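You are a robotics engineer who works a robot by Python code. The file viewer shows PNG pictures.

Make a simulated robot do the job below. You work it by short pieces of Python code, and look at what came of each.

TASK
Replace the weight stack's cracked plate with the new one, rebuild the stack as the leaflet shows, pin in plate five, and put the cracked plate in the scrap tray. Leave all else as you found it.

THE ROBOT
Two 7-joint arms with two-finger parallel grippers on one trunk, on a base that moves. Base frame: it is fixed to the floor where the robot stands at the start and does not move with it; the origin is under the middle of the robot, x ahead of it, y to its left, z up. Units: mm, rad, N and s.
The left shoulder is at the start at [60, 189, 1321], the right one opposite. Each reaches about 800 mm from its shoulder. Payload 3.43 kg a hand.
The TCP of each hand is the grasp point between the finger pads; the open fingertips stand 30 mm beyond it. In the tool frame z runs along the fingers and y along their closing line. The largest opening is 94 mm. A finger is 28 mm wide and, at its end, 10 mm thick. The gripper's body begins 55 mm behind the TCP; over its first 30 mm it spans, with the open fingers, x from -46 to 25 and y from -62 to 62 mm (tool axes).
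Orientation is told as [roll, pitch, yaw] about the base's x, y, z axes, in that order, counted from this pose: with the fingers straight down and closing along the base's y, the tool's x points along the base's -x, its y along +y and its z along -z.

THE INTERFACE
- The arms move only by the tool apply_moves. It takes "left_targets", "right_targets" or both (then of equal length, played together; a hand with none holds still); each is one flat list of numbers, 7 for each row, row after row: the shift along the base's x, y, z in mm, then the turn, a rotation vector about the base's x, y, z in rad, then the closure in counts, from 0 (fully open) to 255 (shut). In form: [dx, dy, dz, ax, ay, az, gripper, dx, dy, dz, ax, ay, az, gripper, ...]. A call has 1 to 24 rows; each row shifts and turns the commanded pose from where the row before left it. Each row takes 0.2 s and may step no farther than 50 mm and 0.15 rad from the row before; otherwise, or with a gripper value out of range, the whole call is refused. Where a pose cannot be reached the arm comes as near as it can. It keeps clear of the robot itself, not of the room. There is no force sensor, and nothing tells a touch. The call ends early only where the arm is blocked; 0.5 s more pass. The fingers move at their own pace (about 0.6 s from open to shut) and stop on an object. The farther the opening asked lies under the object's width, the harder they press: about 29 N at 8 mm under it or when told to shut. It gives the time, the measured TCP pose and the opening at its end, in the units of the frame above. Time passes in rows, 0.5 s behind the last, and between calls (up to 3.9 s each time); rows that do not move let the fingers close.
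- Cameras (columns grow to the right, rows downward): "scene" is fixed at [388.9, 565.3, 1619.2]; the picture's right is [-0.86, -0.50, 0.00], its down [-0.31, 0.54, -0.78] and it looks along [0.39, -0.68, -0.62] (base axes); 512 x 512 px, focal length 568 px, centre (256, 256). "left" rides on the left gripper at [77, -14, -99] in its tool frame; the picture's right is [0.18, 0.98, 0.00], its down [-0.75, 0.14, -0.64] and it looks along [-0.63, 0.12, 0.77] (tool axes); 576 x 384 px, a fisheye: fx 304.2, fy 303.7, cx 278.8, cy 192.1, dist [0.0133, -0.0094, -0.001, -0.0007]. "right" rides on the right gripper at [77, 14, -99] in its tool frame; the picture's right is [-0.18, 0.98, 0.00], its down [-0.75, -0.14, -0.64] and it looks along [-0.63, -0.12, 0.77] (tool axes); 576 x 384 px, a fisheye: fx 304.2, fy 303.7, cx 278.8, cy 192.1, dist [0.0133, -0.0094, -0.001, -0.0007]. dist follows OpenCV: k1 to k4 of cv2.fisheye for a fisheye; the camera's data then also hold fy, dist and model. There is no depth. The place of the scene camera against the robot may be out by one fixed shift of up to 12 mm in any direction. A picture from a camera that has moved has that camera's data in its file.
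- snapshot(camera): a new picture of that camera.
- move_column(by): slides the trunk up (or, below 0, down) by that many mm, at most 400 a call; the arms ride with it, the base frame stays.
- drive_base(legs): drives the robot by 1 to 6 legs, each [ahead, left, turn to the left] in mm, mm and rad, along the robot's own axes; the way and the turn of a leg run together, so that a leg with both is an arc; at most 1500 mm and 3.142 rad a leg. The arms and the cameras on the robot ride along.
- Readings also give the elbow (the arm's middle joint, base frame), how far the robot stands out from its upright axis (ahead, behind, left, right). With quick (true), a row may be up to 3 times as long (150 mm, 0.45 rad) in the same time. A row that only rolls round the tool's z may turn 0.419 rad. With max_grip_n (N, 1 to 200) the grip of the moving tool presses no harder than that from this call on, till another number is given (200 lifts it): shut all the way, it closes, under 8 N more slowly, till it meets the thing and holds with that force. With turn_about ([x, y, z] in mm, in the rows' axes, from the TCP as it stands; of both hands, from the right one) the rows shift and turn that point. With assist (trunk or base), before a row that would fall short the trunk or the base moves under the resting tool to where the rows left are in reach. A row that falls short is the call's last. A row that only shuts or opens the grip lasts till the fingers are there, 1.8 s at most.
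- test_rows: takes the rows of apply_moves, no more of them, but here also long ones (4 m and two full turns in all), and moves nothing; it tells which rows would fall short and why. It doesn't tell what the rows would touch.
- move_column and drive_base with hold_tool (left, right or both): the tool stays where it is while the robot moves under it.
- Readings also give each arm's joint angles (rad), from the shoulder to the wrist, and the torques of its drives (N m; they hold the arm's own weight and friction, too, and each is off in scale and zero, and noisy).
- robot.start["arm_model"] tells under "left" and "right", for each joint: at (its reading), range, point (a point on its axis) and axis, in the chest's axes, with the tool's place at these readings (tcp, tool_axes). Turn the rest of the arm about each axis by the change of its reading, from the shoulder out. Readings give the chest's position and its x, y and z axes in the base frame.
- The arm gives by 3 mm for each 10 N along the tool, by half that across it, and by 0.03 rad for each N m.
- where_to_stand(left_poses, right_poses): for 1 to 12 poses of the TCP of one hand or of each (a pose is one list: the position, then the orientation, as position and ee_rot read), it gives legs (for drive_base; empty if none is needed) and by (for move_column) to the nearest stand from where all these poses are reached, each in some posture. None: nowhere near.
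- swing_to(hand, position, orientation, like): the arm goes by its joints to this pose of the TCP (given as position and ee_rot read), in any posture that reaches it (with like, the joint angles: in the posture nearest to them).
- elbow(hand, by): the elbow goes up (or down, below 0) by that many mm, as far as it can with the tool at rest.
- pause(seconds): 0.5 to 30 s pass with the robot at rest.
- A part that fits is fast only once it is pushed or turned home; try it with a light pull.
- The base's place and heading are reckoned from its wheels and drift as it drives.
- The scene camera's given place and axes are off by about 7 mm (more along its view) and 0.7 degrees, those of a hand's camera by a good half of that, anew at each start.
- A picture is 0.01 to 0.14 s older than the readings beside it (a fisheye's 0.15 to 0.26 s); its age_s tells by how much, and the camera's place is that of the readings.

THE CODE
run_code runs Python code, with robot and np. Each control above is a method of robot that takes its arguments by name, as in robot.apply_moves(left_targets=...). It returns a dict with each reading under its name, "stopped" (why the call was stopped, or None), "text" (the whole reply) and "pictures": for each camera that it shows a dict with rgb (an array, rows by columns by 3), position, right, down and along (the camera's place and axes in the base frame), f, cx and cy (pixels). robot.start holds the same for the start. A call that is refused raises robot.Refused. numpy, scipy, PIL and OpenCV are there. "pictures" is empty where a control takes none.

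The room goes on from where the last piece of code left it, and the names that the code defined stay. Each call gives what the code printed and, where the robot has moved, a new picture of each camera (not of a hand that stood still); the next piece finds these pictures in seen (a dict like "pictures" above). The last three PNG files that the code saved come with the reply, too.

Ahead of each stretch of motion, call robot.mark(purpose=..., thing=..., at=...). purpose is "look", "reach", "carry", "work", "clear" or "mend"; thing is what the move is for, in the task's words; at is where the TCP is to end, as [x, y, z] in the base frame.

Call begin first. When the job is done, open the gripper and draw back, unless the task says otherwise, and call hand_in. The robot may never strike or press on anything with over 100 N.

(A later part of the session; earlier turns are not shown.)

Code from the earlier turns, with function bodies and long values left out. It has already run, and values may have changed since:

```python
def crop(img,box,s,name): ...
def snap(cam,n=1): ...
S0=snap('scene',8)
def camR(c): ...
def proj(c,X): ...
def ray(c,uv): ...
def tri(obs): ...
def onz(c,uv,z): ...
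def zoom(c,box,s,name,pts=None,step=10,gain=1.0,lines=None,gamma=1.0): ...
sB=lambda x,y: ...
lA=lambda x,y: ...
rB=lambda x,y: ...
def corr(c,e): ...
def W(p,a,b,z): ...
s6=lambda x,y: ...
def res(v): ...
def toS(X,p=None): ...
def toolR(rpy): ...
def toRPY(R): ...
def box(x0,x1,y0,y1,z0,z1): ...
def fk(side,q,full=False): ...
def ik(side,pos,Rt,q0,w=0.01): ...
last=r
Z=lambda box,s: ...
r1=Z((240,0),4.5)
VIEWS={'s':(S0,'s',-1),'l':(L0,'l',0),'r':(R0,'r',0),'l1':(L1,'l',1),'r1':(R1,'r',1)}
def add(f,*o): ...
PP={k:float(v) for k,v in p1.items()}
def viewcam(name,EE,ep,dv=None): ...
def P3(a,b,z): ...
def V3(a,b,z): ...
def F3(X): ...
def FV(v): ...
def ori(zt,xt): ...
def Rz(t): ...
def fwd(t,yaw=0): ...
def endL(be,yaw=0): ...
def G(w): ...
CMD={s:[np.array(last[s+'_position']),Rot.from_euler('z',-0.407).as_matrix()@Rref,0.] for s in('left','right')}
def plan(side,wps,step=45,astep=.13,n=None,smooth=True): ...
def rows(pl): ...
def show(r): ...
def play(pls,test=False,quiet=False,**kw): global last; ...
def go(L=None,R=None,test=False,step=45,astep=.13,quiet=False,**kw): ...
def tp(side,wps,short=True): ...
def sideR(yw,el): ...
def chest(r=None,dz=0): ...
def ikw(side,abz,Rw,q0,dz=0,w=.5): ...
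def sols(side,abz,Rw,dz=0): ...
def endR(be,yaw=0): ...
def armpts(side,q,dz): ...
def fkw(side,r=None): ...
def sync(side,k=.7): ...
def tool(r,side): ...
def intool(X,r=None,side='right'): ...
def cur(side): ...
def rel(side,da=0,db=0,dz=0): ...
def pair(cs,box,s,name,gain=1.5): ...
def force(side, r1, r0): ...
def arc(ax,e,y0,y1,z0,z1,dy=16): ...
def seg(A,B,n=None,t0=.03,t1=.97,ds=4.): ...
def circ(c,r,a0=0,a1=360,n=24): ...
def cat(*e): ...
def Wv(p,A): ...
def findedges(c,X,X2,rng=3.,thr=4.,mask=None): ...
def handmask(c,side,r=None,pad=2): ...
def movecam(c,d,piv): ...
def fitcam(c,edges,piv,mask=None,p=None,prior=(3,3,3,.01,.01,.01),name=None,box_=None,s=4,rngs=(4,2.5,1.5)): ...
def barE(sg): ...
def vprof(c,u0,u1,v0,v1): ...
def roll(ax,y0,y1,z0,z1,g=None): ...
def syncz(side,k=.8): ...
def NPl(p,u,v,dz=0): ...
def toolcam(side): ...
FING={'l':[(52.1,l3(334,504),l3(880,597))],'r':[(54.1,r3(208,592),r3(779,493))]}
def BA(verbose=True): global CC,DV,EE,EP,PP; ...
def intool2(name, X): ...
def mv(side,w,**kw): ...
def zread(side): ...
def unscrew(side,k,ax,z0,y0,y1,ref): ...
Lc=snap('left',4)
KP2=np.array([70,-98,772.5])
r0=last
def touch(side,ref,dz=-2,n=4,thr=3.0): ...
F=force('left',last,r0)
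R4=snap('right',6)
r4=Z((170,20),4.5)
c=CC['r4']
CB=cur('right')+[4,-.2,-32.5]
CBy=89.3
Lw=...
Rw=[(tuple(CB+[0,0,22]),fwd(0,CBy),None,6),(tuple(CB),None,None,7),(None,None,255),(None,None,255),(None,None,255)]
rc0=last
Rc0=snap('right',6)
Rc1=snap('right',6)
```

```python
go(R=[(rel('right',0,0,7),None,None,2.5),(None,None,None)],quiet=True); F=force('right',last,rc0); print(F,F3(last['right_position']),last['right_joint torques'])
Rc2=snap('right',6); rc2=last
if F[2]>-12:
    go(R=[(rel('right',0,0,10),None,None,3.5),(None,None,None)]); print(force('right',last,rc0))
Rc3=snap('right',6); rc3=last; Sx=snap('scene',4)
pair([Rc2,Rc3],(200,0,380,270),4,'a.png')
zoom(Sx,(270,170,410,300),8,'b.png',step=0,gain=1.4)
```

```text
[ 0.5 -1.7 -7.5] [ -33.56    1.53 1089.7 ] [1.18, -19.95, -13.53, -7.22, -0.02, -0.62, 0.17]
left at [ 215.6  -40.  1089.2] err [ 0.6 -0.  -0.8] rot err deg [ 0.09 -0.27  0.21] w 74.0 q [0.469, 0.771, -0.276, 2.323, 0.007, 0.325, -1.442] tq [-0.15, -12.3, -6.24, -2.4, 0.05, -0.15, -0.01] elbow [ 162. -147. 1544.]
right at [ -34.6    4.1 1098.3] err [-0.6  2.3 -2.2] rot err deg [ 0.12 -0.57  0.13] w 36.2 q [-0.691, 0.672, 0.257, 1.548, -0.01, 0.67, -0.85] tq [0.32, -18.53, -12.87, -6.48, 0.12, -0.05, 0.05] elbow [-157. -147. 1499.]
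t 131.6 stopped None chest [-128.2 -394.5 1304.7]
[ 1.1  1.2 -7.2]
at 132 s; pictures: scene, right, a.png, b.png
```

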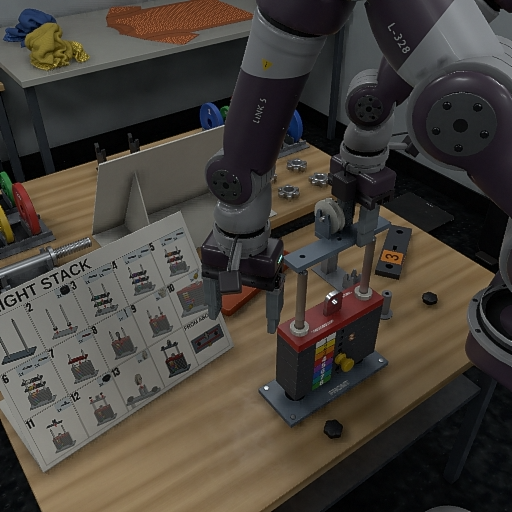

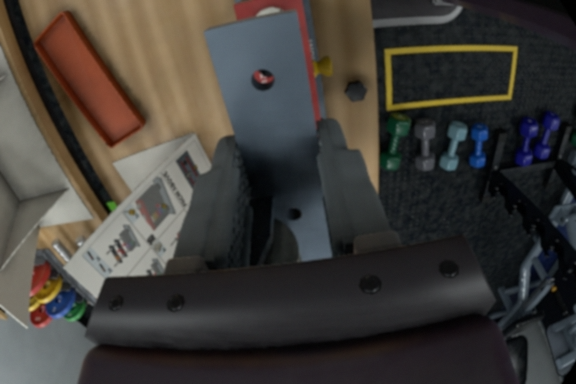

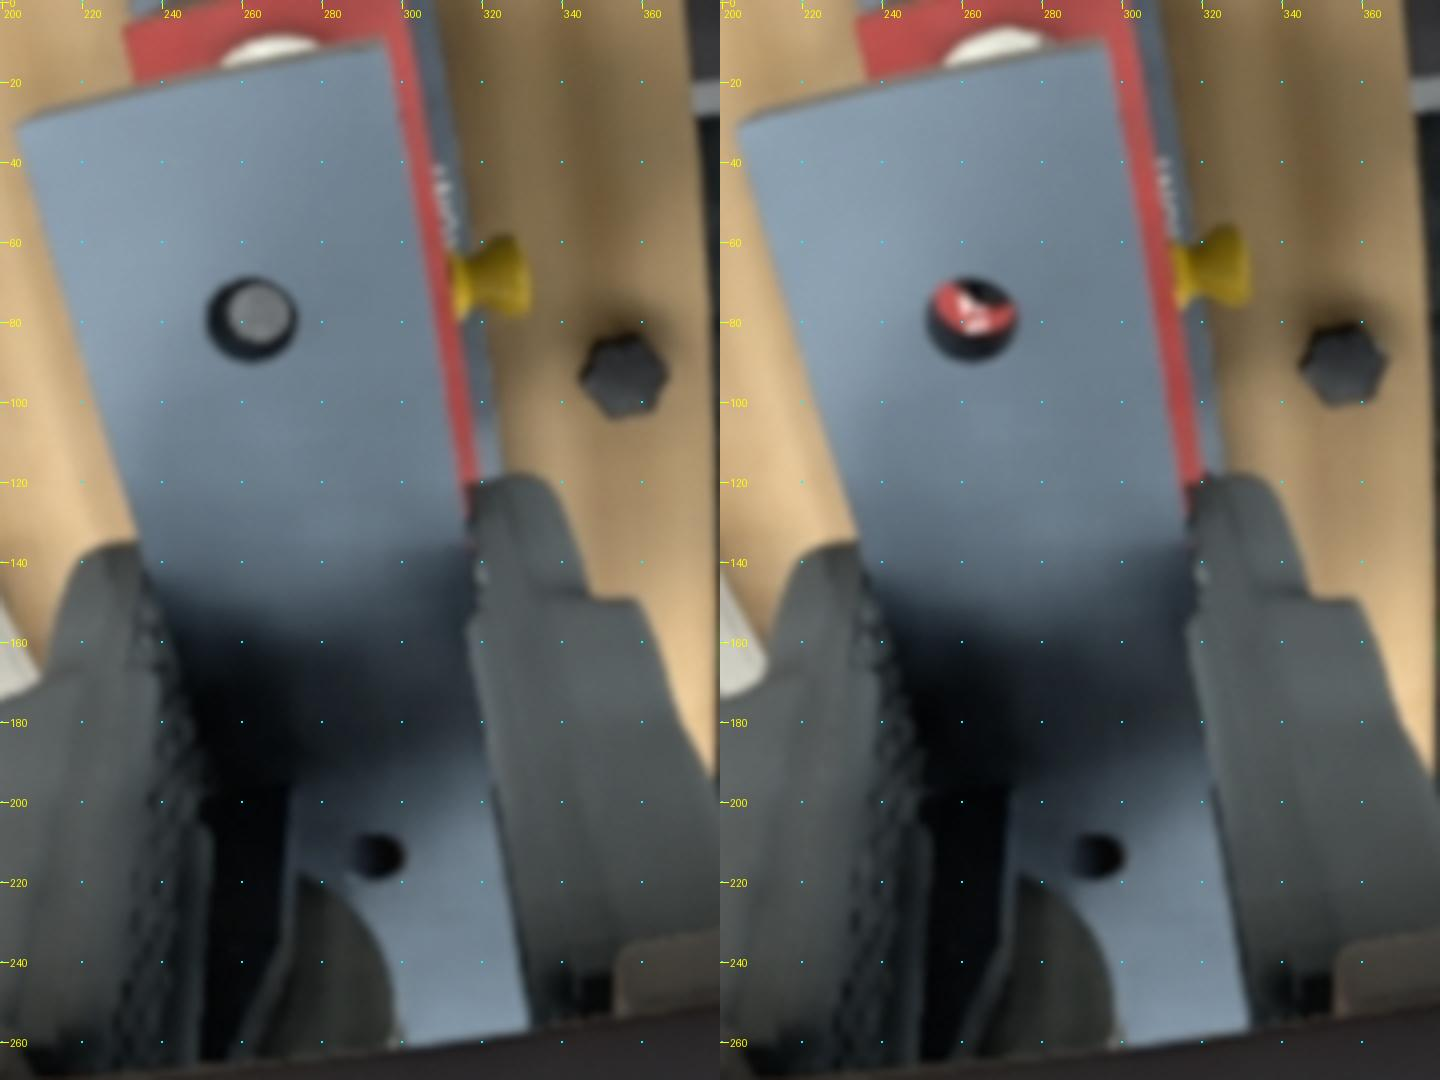

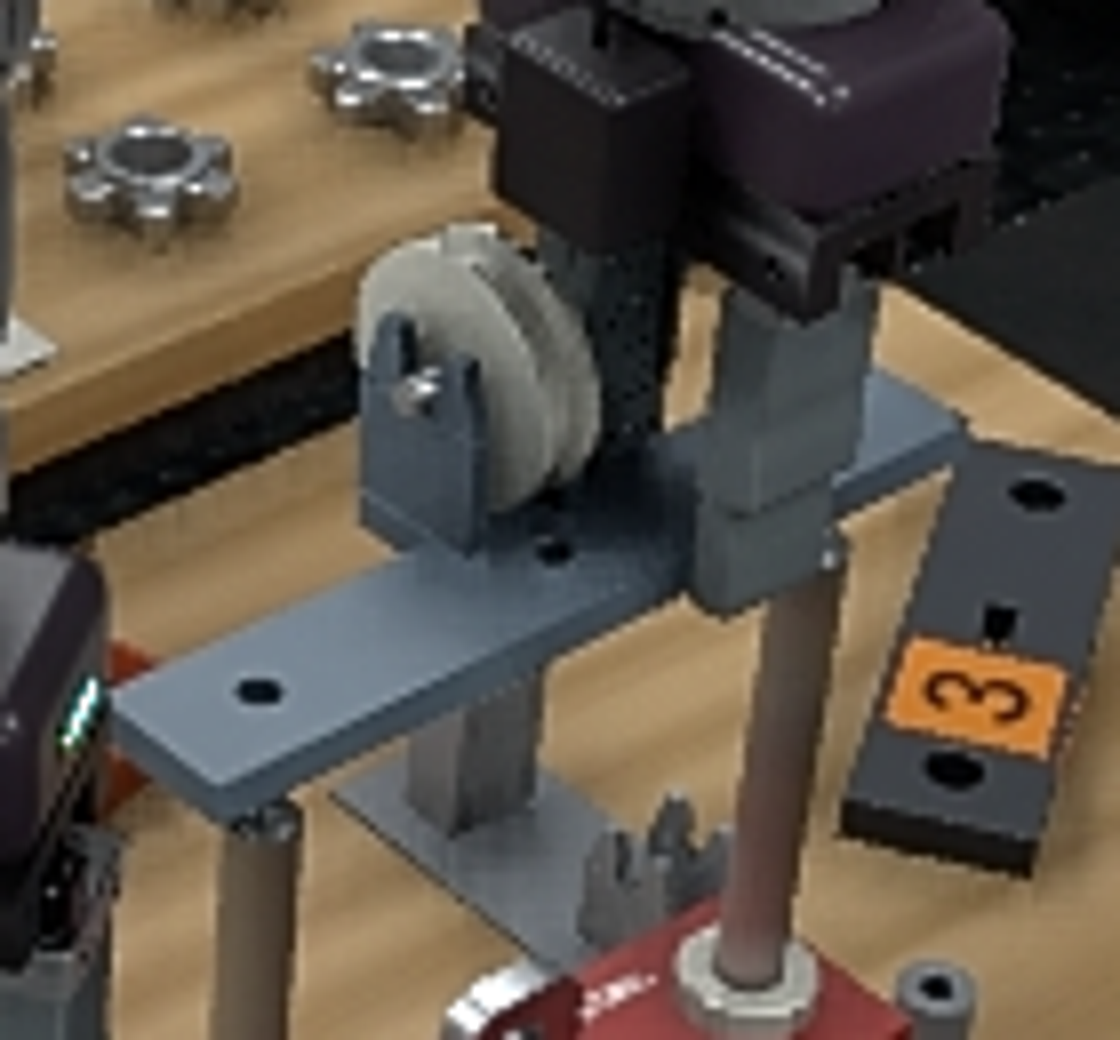

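```python
CBP=np.array([-405,-72,770.5])
w=[(rel('right',0,0,12),None,None,10),((-130,-25,1115),None),((-290,-60,1075),None),((-385,-72,930),None),((CBP[0],CBP[1],820),None,None,35),((CBP[0],CBP[1],778),None,None,14)]
go(R=w,test=True)
go(R=w,step=40); r0=last
go(R=[(rel('right',0,0,-7),None,None,4)],quiet=True); F=force('right',last,r0); print(F,zread('right'))
if F[2]<6: touch('right',r0,thr=6)
Rc4=snap('right',6); rc4=last
pair([Rc3,Rc4],(200,0,380,270),4,'a.png')
```

```text
right 20 every row is in reach
left at [ 213.9  -41.1 1088.3] err [-1.1 -1.1 -1.7] rot err deg [-0.01 -0.21  0.21] w 74.0 q [0.473, 0.799, -0.264, 2.314, 0.009, 0.291, -1.447] tq [-0.48, -11.7, -6.52, -2.6, 0.04, 0.01, 0.03] elbow [ 163. -139. 1544.]
right at [-404.1  -71.9  777.4] err [ 0.9  0.1 -0.6] rot err deg [ 0.   -0.17 -0.05] w 35.8 q [0.325, 1.356, 0.606, 1.351, 0.019, -0.175, -1.892] tq [0.43, -16.06, -5.89, 0.03, -0.05, 0.11, 0.02] elbow [-407.  -60. 1256.]
t 136.6 stopped None chest [-130.4 -395.3 1314. ]
[1.2 0.  4. ] 771.5
[-405.  -72.  769.] [-406.43  -72.66  769.6 ] [-0.2  0.   5. ]
[-405.  -72.  767.] [-406.4   -72.35  769.4 ] [ 1.1 -1.4 18.2]
at 139 s; pictures: scene, right, a.png
```

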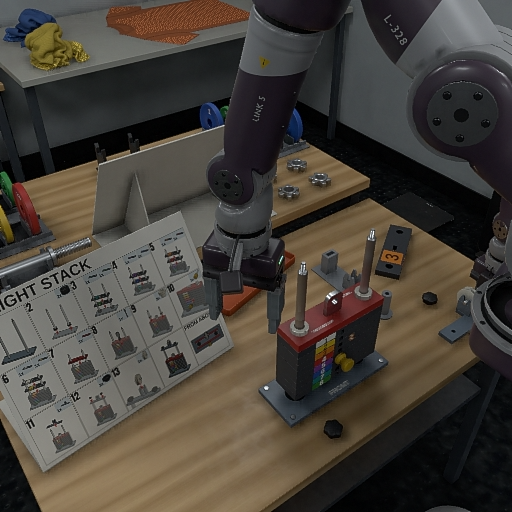

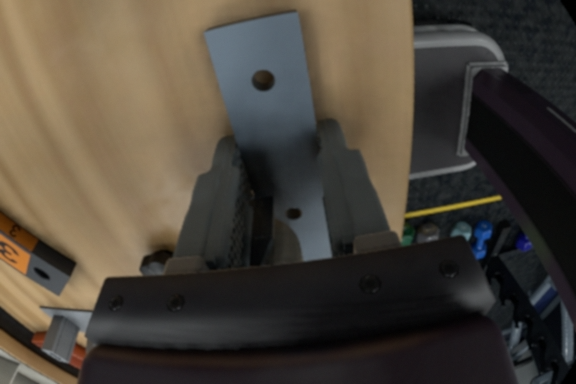

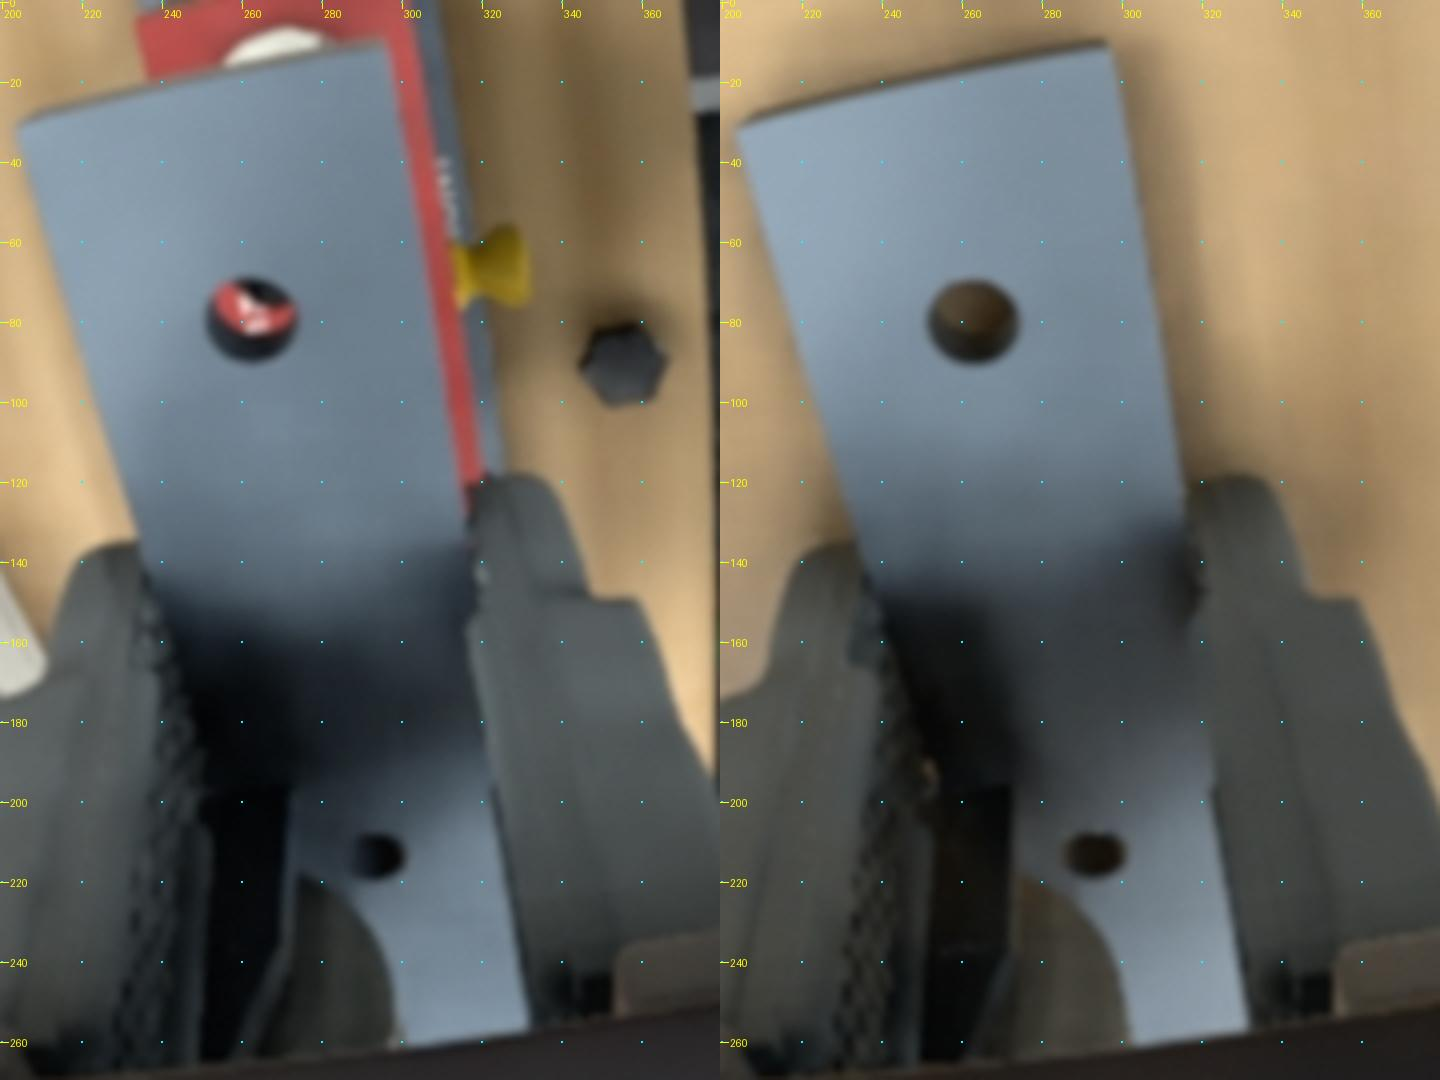

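```python
CBP=np.array([-405,-72,769.5])
w=[(rel('right',0,0,2.5),None,G(58)),(None,None,G(58)),((-405,-72,860),None,None,35),((-290,-85,900),fwd(8,55)),((-150,-100,890),fwd(22,15),G(48)),((-40,-95,870),fwd(30,0)),((0,-80,858),None,None,15),(None,None,None)]
go(R=w,test=True)
print(tp('right',[((-405,-72,860),fwd(0,89)),((-290,-85,900),fwd(8,55)),((-150,-100,890),fwd(22,15)),((0,-80,858),fwd(30)),((0,-52,845),fwd(30)),((0,-110,845),fwd(30)),((0,-90,960),fwd(28)),((0,-12,965),fwd(28)),((0,-12,1130),fwd(28)),((-250,-30,1130),fwd(28,60))],False))
```

```text
right 23 every row is in reach
right hand would fall short: row 6 (row 6: the arm would meet the robot's body; short by 15.0 mm and 0.0 rad; another posture of the arm reaches the last pose; with assist the robot looks for a place from which the rows are in reach)
at 139 s; pictures: scene
```

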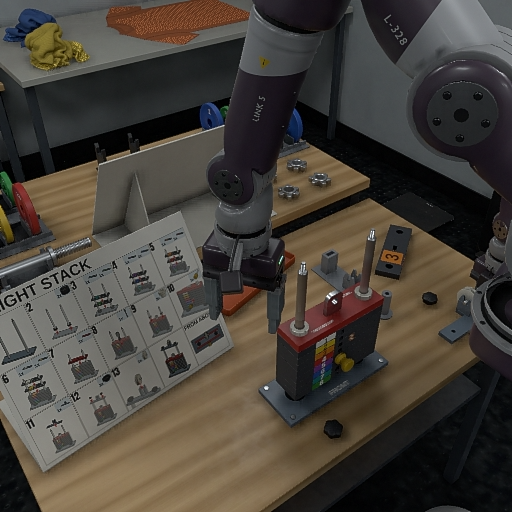

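```python
robot.mark(purpose="reach",thing="pin",at=list(P3(0,-52,845)))
go(R=w)
R5=snap('right',6); r5r=last; S10=snap('scene',6)
zoom(R5,(170,0,410,250),4.5,'b.png',step=20,gain=1.8)
zoom(S10,(290,290,420,420),8,'a.png',step=20,gain=1.5)
```

```text
left at [ 214.8  -40.1 1088.1] err [-0.2 -0.1 -1.9] rot err deg [ 0.09 -0.27  0.21] w 74.0 q [0.468, 0.799, -0.264, 2.313, 0.005, 0.293, -1.44] tq [-0.25, -11.99, -6.48, -2.53, 0.01, -0.03, 0.0] elbow [ 161. -144. 1544.]
right at [  1.2 -80.  856.9] err [ 1.2  0.  -1.1] rot err deg [ 0.26 -0.2   0.39] w 47.8 q [-1.112, 1.321, 0.34, 1.45, 1.171, -0.51, -0.059] tq [0.52, -16.22, -6.97, -1.66, -0.03, -0.47, 0.06] elbow [ -39. -205. 1307.]
t 143.5 stopped None chest [-128.4 -395.2 1314.9]
at 143 s; pictures: scene, right, b.png, a.png
```

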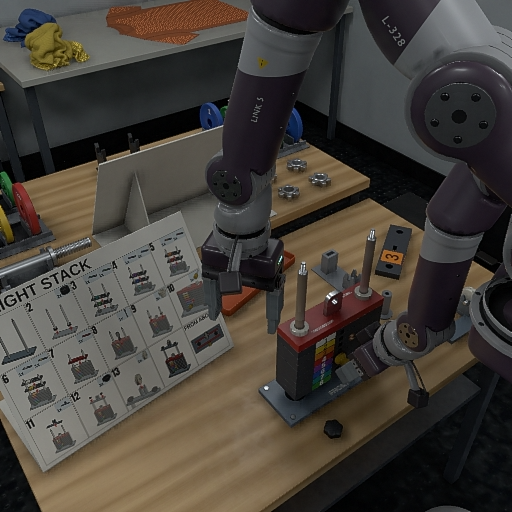

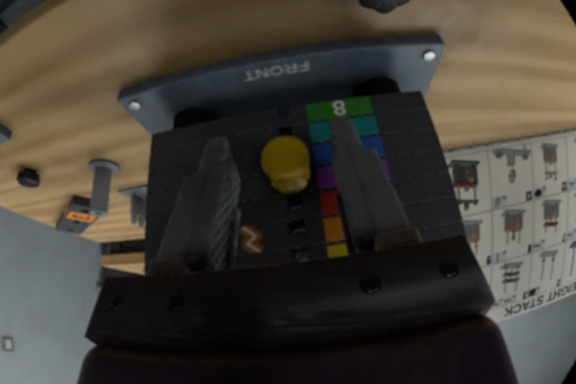

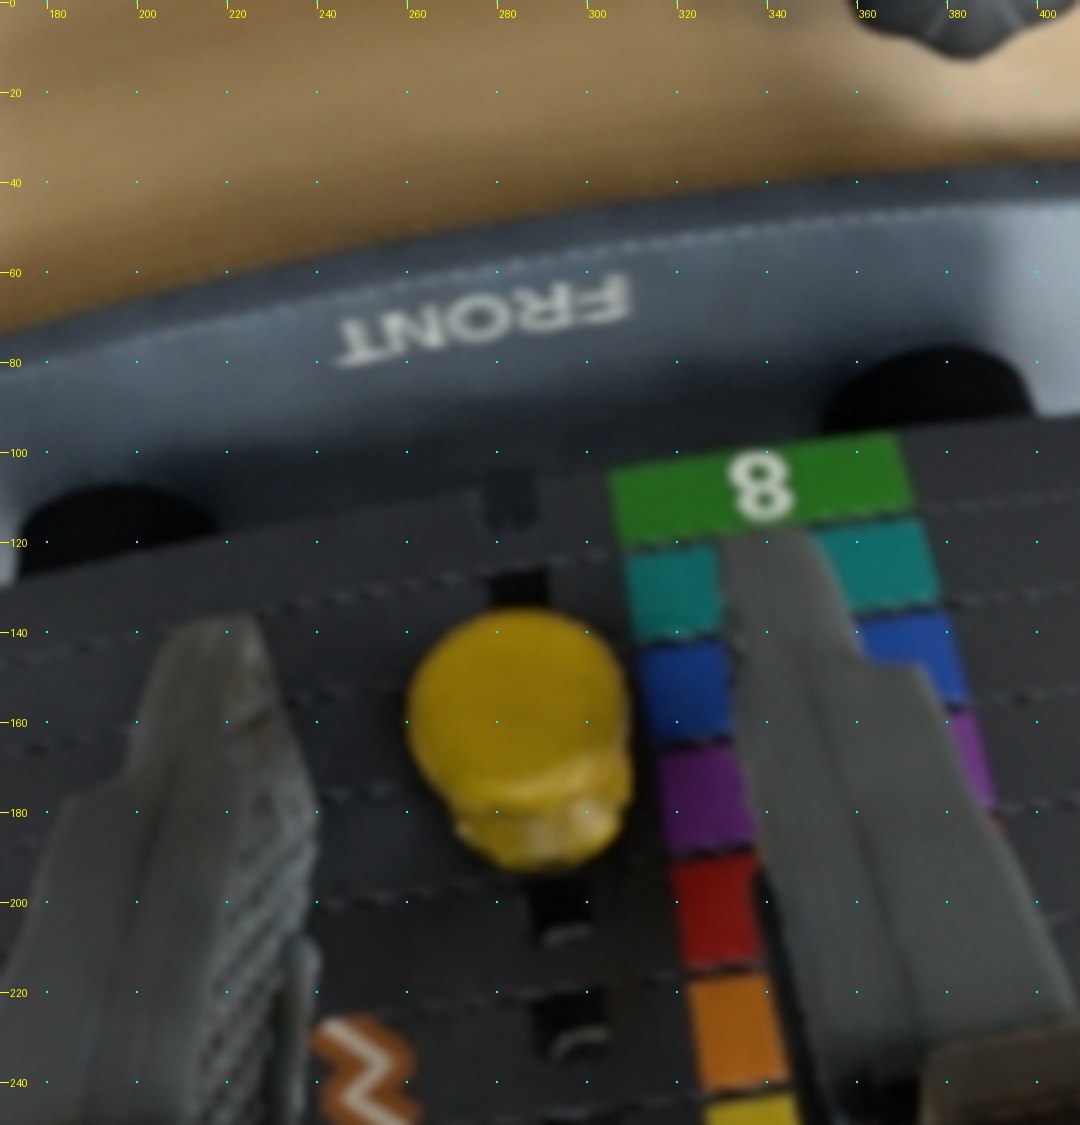

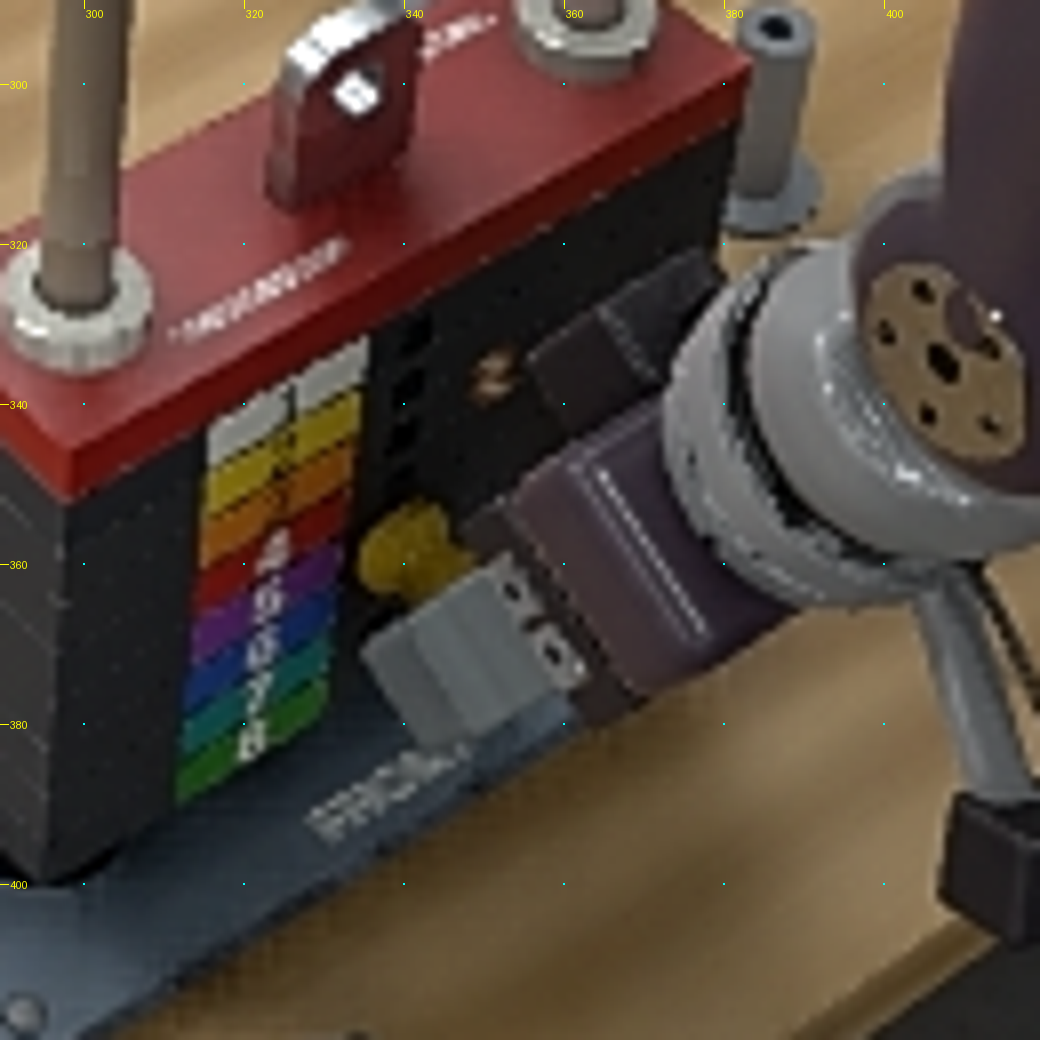

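```python
r5=Z((170,0),4.5)
VIEWS['r5']=(R5,'r',1)
zoom(R5,(105,20,465,270),3.5,'b.png',step=20,gain=2.2)
PP.update(th=16.,la0=12.,la1=55.,pb=-58.,pz=829.,pa=0.)
lab=lambda k,side:(lambda p:W(p,p['la%d'%side],-p['Wd'],p['zbot']+k*p['th']))
for k,uv in {0:(608,470),1:(622,548),2:(638,646),3:(654,750),4:(670,858),5:(689,977),6:(705,1101)}.items(): add(lab(k,0),('r5',r5(*uv)))
for k,uv in {0:(897,432),1:(919,513),2:(945,606),3:(972,708)}.items(): add(lab(k,1),('r5',r5(*uv)))
s10=Z((290,290),8)
add(lab(0,1),('s',s10(175,807)));add(lab(8,1),('s',s10(207,423)));add(lab(8,0),('s',s10(369,336)));add(lab(0,0),('s',s10(326,716)))
add(lambda p:W(p,p['boL'],-p['boW'],p['zbo']),('r5',(429.5,55.3)))
add(lambda p:W(p,-p['boL'],-p['boW'],p['zbo']),('r5',(135,105)))
add(lambda p:W(p,p['L'],-p['Wd'],p['zbot']),('r5',(421,91.5)))
add(lambda p:W(p,-p['L'],-p['Wd'],p['zbot']),('r5',(152,133)))
add(lambda p:W(p,p['pa'],p['pb'],p['pz']),('r5',r5(517,708)),('s',s6(557,994)),('r1',r1(1050,103)),('r4',r4(722,205)))
PP.update(ztip=1064.)
add(lambda p:W(p,-p['rs'],0,p['ztip']),('r4',r4(453,221)))
BA()
print('pin face',F3(W(PP,PP['pa'],PP['pb'],PP['pz'])),'in tool',intool2('r5',W(PP,PP['pa'],PP['pb'],PP['pz'])))
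print('rel pin face',FV(CMD['right'][1]@intool2('r5',W(PP,PP['pa'],PP['pb'],PP['pz']))),'rel plate face',FV(CMD['right'][1]@intool2('r5',W(PP,0,-PP['Wd'],PP['pz']))))
```

```text
s 30 rms 0.37; l 18 rms 0.58; r 14 rms 0.57; l1 12 rms 0.28; r1 23 rms 0.43; r2 9 rms 0.41; r3 7 rms 0.25; rl 1 rms 0.2; l3 9 rms 0.35; r4 7 rms 0.36; r5 16 rms 0.44; fing l [ 0.44  0.14 -0.35 -0.27]
fing r [-1.09 -0.19 -0.62 -0.05]
fing r [ 0.86 -0.35  0.05  1.06]
{'x': (654.1, 0.5), 'y': (-135.7, 0.4), 'yaw': (-0.4228, 0.0022), 'L': (99.6, 0.2), 'Wd': (28.5, 0.2), 'zt': (918.5, 1.2), 'BL': (124.2, 0.5), 'BW': (49.6, 0.4), 'zb': (748.3, 1.5), 'boL': (112.3, 0.4), 'boW': (40.0, 0.3), 'zbo': (753.1, 1.3), 'rs': (75.1, 0.2), 'zk': (1075.0, 1.1), 'CL': (99.8, 0.2), 'CW': (17.9, 0.1), 'zc': (1058.7, 1.1), 'zcol': (927.8, 1.2), 'zbot': (776.1, 1.3), 'pha': (-225.4, 0.7), 'phb': (60.2, 0.8), 'phz': (798.5, 1.7), 'n1a': (-341.9, 0.7), 'n1b': (154.8, 0.9), 'n2a': (-467.4, 0.8), 'n2b': (237.0, 1.0), 'nz': (754.6, 1.3), 'sha': (-225.3, 0.9), 'shb': (240.3, 1.8), 'shz': (792.1, 2.6), 'fx': (12.8, 0.6), 'fz': (27.8, 0.9), 'th': (16.0, 0.1), 'la0': (15.3, 0.3), 'la1': (59.9, 0.3), 'pb': (-56.7, 0.7), 'pz': (829.0, 1.3), 'pa': (-0.1, 0.3), 'ztip': (1063.0, 1.5)}
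s [-16.66  -8.2   17.77  -0.13  -0.4   -0.43]
l [ 0.44 -1.51 -0.37 -0.14 -0.02  0.1 ]
r [-1.38 -1.84  2.25  0.12 -0.1  -0.38]
centre in FR [-0.32  1.67  0.  ] dyaw -0.288062034957677
pin face [ -0.18 -55.05 828.97] in tool [-9.6   0.02 36.36]
rel pin face [  0.02  26.49 -26.69] rel plate face [ -0.13  54.73 -26.54]
at 143 s; pictures: b.png
```

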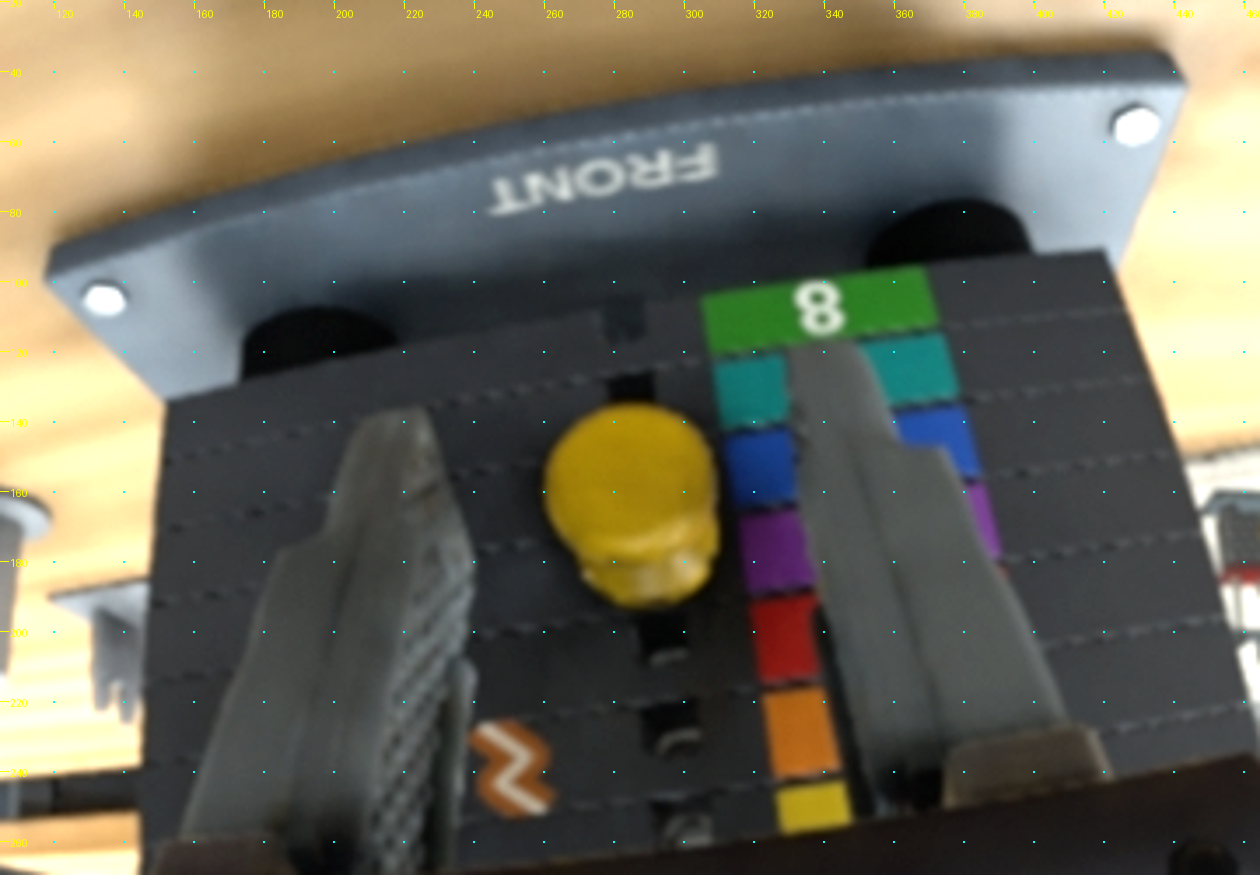

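```python
for t in(26,24,22):
    print(t,tp('right',[((0,-52,847),fwd(t)),((0,-100,847),fwd(t)),((0,-110,847),fwd(t)),((0,-120,847),fwd(t))]))
zoom(Lc,(300,0,420,70),12,'a.png',step=0,gain=2.5)
zoom(S0,(175,262,215,300),25,'b.png',step=0,gain=1.6)
```

```text
26 right hand would fall short: row 4 (row 4: the arm would meet the robot's body; short by 9.0 mm and 0.0 rad; the last pose is in reach with the trunk moved by -350.0 mm; with assist the robot looks for a place from which the rows are in reach)
24 every row is in reach
22 every row is in reach
at 143 s; pictures: scene, a.png, b.png
```

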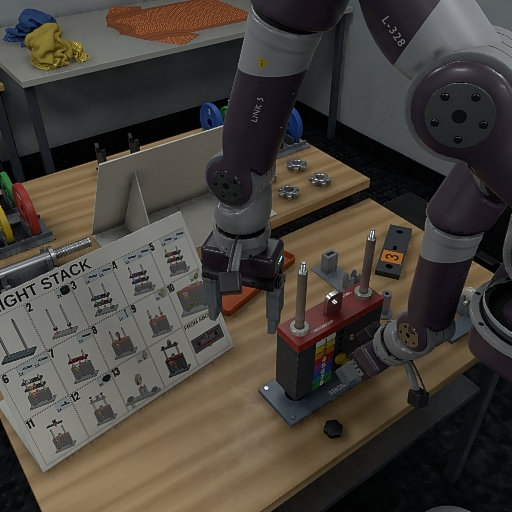

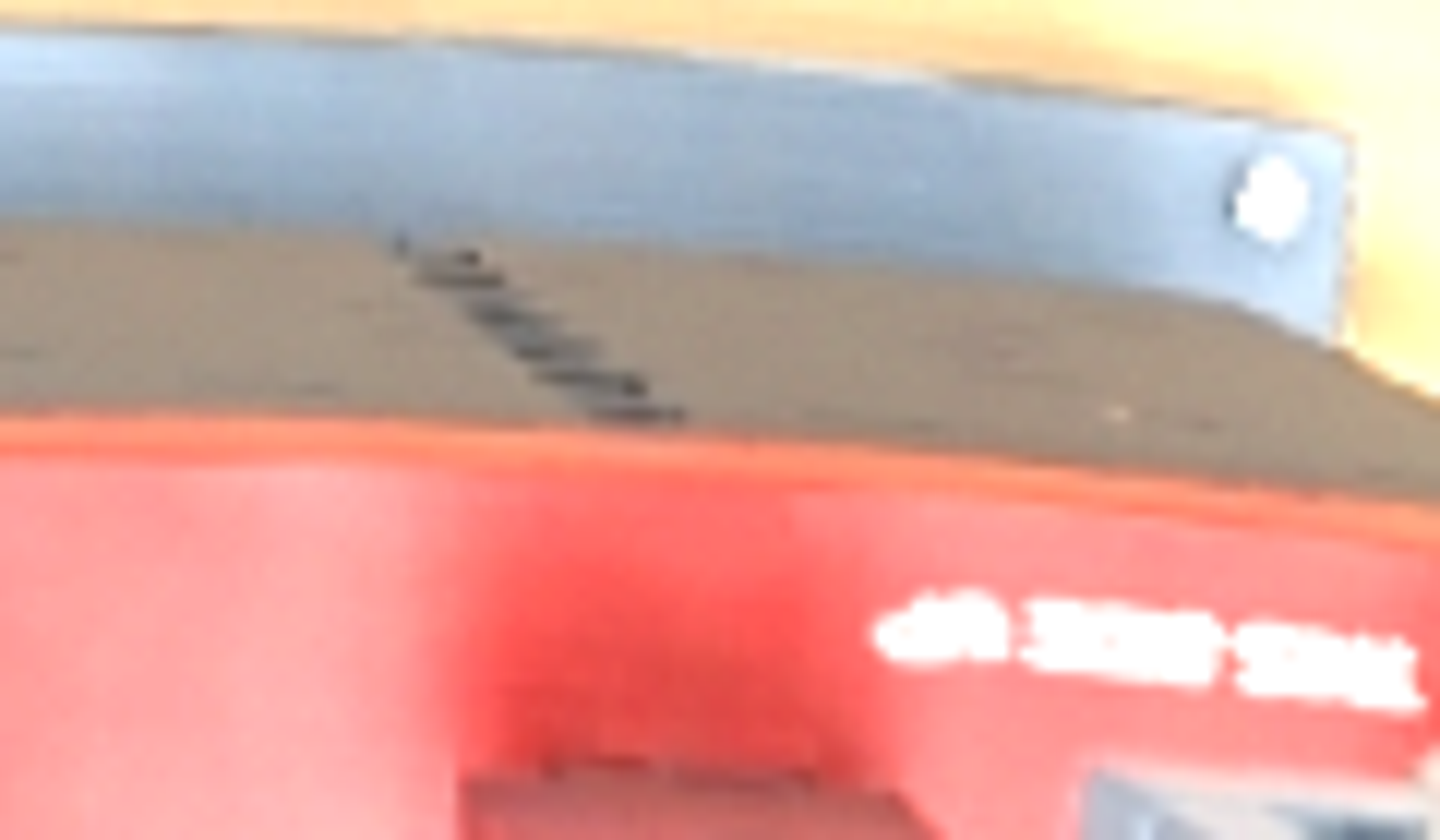

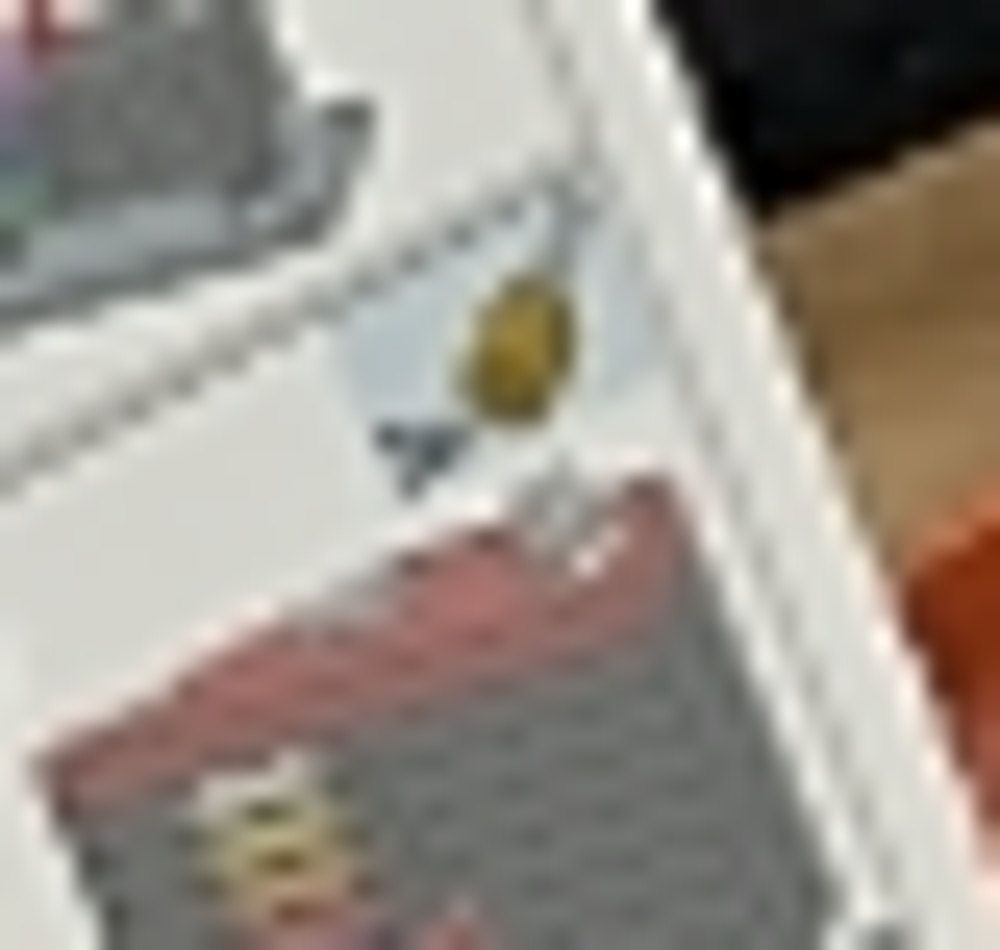

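```python
PIN=cur('right')+[0,28.0,-8]
go(R=[(tuple(PIN+[0,-10,6]),fwd(25),G(44),12),(tuple(PIN),None,None,6),(None,None,255),(None,None,255)]); rp0=last; Rp0=snap('right',4)
robot.mark(purpose="work",thing="pin",at=list(P3(*(PIN+[0,-36,0]))))
go(R=[(rel('right',0,-5,0),None,None,2.5)],quiet=True); F=force('right',last,rp0); print(F,F3(last['right_position']))
if F[1]<22:
    go(R=[(rel('right',0,-31,0),None,None,6),(None,None,None)]); print(force('right',last,rp0))
Rp1=snap('right',6); Sx=snap('scene',6)
pair([Rp0,Rp1],(220,100,360,250),5,'b.png',gain=2.2)
zoom(Sx,(310,330,380,400),14,'a.png',step=20,gain=1.8)
```

```text
left at [ 216.5  -40.3 1088.5] err [ 1.5 -0.3 -1.5] rot err deg [ 0.02 -0.37  0.21] w 74.0 q [0.469, 0.801, -0.264, 2.311, 0.005, 0.295, -1.44] tq [-0.61, -12.05, -6.28, -2.46, 0.04, -0.04, 0.06] elbow [ 163. -140. 1545.]
right at [ -1.  -53.6 849.2] err [-1.  -1.6 -0.8] rot err deg [ 0.31 -0.36 -0.01] w 24.3 q [-1.005, 1.372, 0.258, 1.414, 1.225, -0.391, -0.23] tq [1.88, -18.94, -10.28, -4.69, -0.29, -1.19, -0.1] elbow [ -52. -170. 1302.]
t 145.5 stopped None chest [-128.1 -396.1 1315. ]
[ 2.   6.1 -1.3] [ -1.28 -56.12 849.9 ]
left at [ 216.2  -39.9 1088.4] err [ 1.2  0.1 -1.6] rot err deg [ 0.09 -0.27  0.21] w 74.0 q [0.469, 0.799, -0.264, 2.313, 0.005, 0.293, -1.44] tq [-0.37, -11.78, -6.45, -2.7, 0.04, -0.05, 0.02] elbow [ 162. -140. 1548.]
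right at [ -0.9 -86.9 849.8] err [-0.9  1.1 -0.2] rot err deg [-0.1  -0.1   0.05] w 24.3 q [-1.091, 1.328, 0.326, 1.447, 1.185, -0.422, -0.093] tq [0.01, -16.9, -7.67, -2.31, -0.08, -0.38, -0.07] elbow [ -41. -197. 1303.]
t 147.8 stopped None chest [-127.9 -396.6 1314.5]
[ 3.2  5.9 -1.8]
at 148 s; pictures: scene, right, b.png, a.png
```

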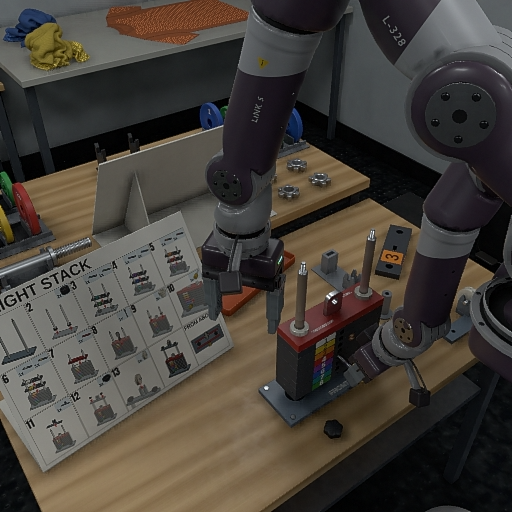

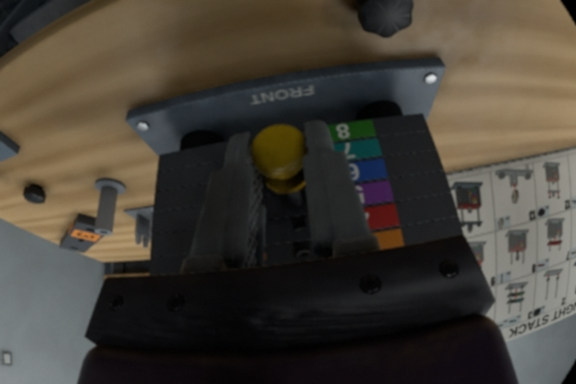

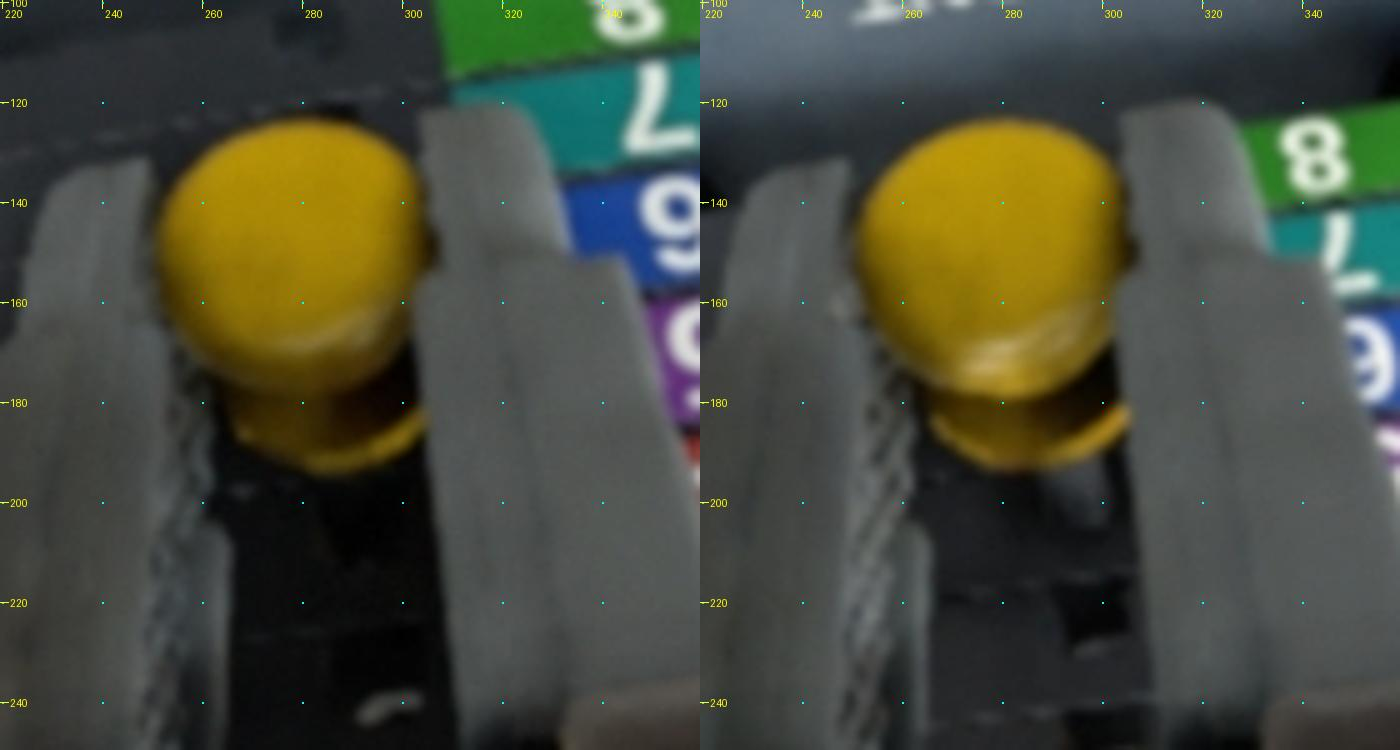

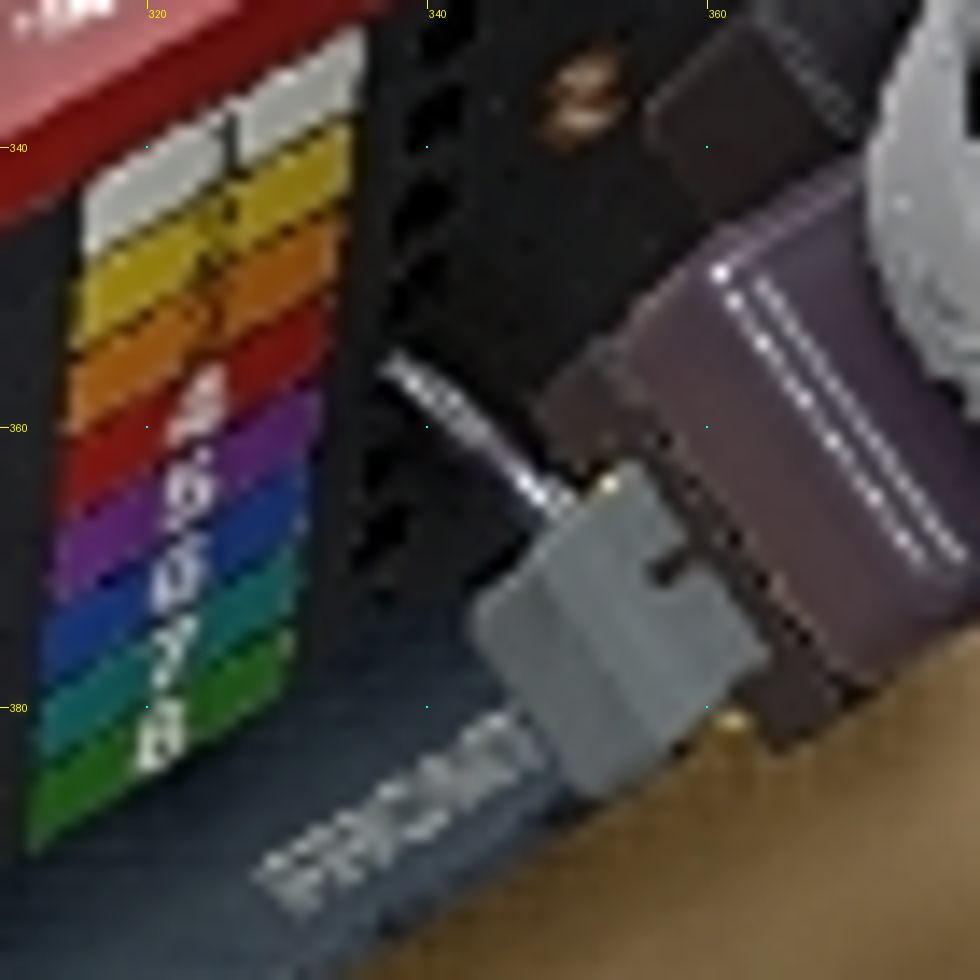

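```python
go(R=[(rel('right',0,-17,0),None,None,6),(None,None,None)]); print(force('right',last,rp0))
Rp2=snap('right',6); Sy=snap('scene',6)
pair([Rp1,Rp2],(250,150,330,240),9,'b.png',gain=2.6)
pair([Sx,Sy],(325,345,365,385),18,'a.png',gain=2.2)
```

```text
left at [ 215.5  -40.6 1088.4] err [ 0.5 -0.6 -1.6] rot err deg [ 0.09 -0.27  0.21] w 74.0 q [0.469, 0.799, -0.264, 2.313, 0.005, 0.293, -1.44] tq [-0.39, -11.91, -6.33, -2.48, 0.05, -0.06, 0.01] elbow [ 162. -140. 1548.]
right at [   0.1 -104.2  849.7] err [ 0.1  0.8 -0.3] rot err deg [ 0.02 -0.31 -0.1 ] w 24.3 q [-1.134, 1.314, 0.347, 1.461, 1.19, -0.431, -0.051] tq [-0.68, -16.79, -7.67, -2.24, -0.21, -0.35, -0.1] elbow [ -36. -210. 1304.]
t 149.0 stopped None chest [-128.1 -396.5 1314.4]
[ 3.2  6.2 -2. ]
at 149 s; pictures: scene, right, b.png, a.png
```

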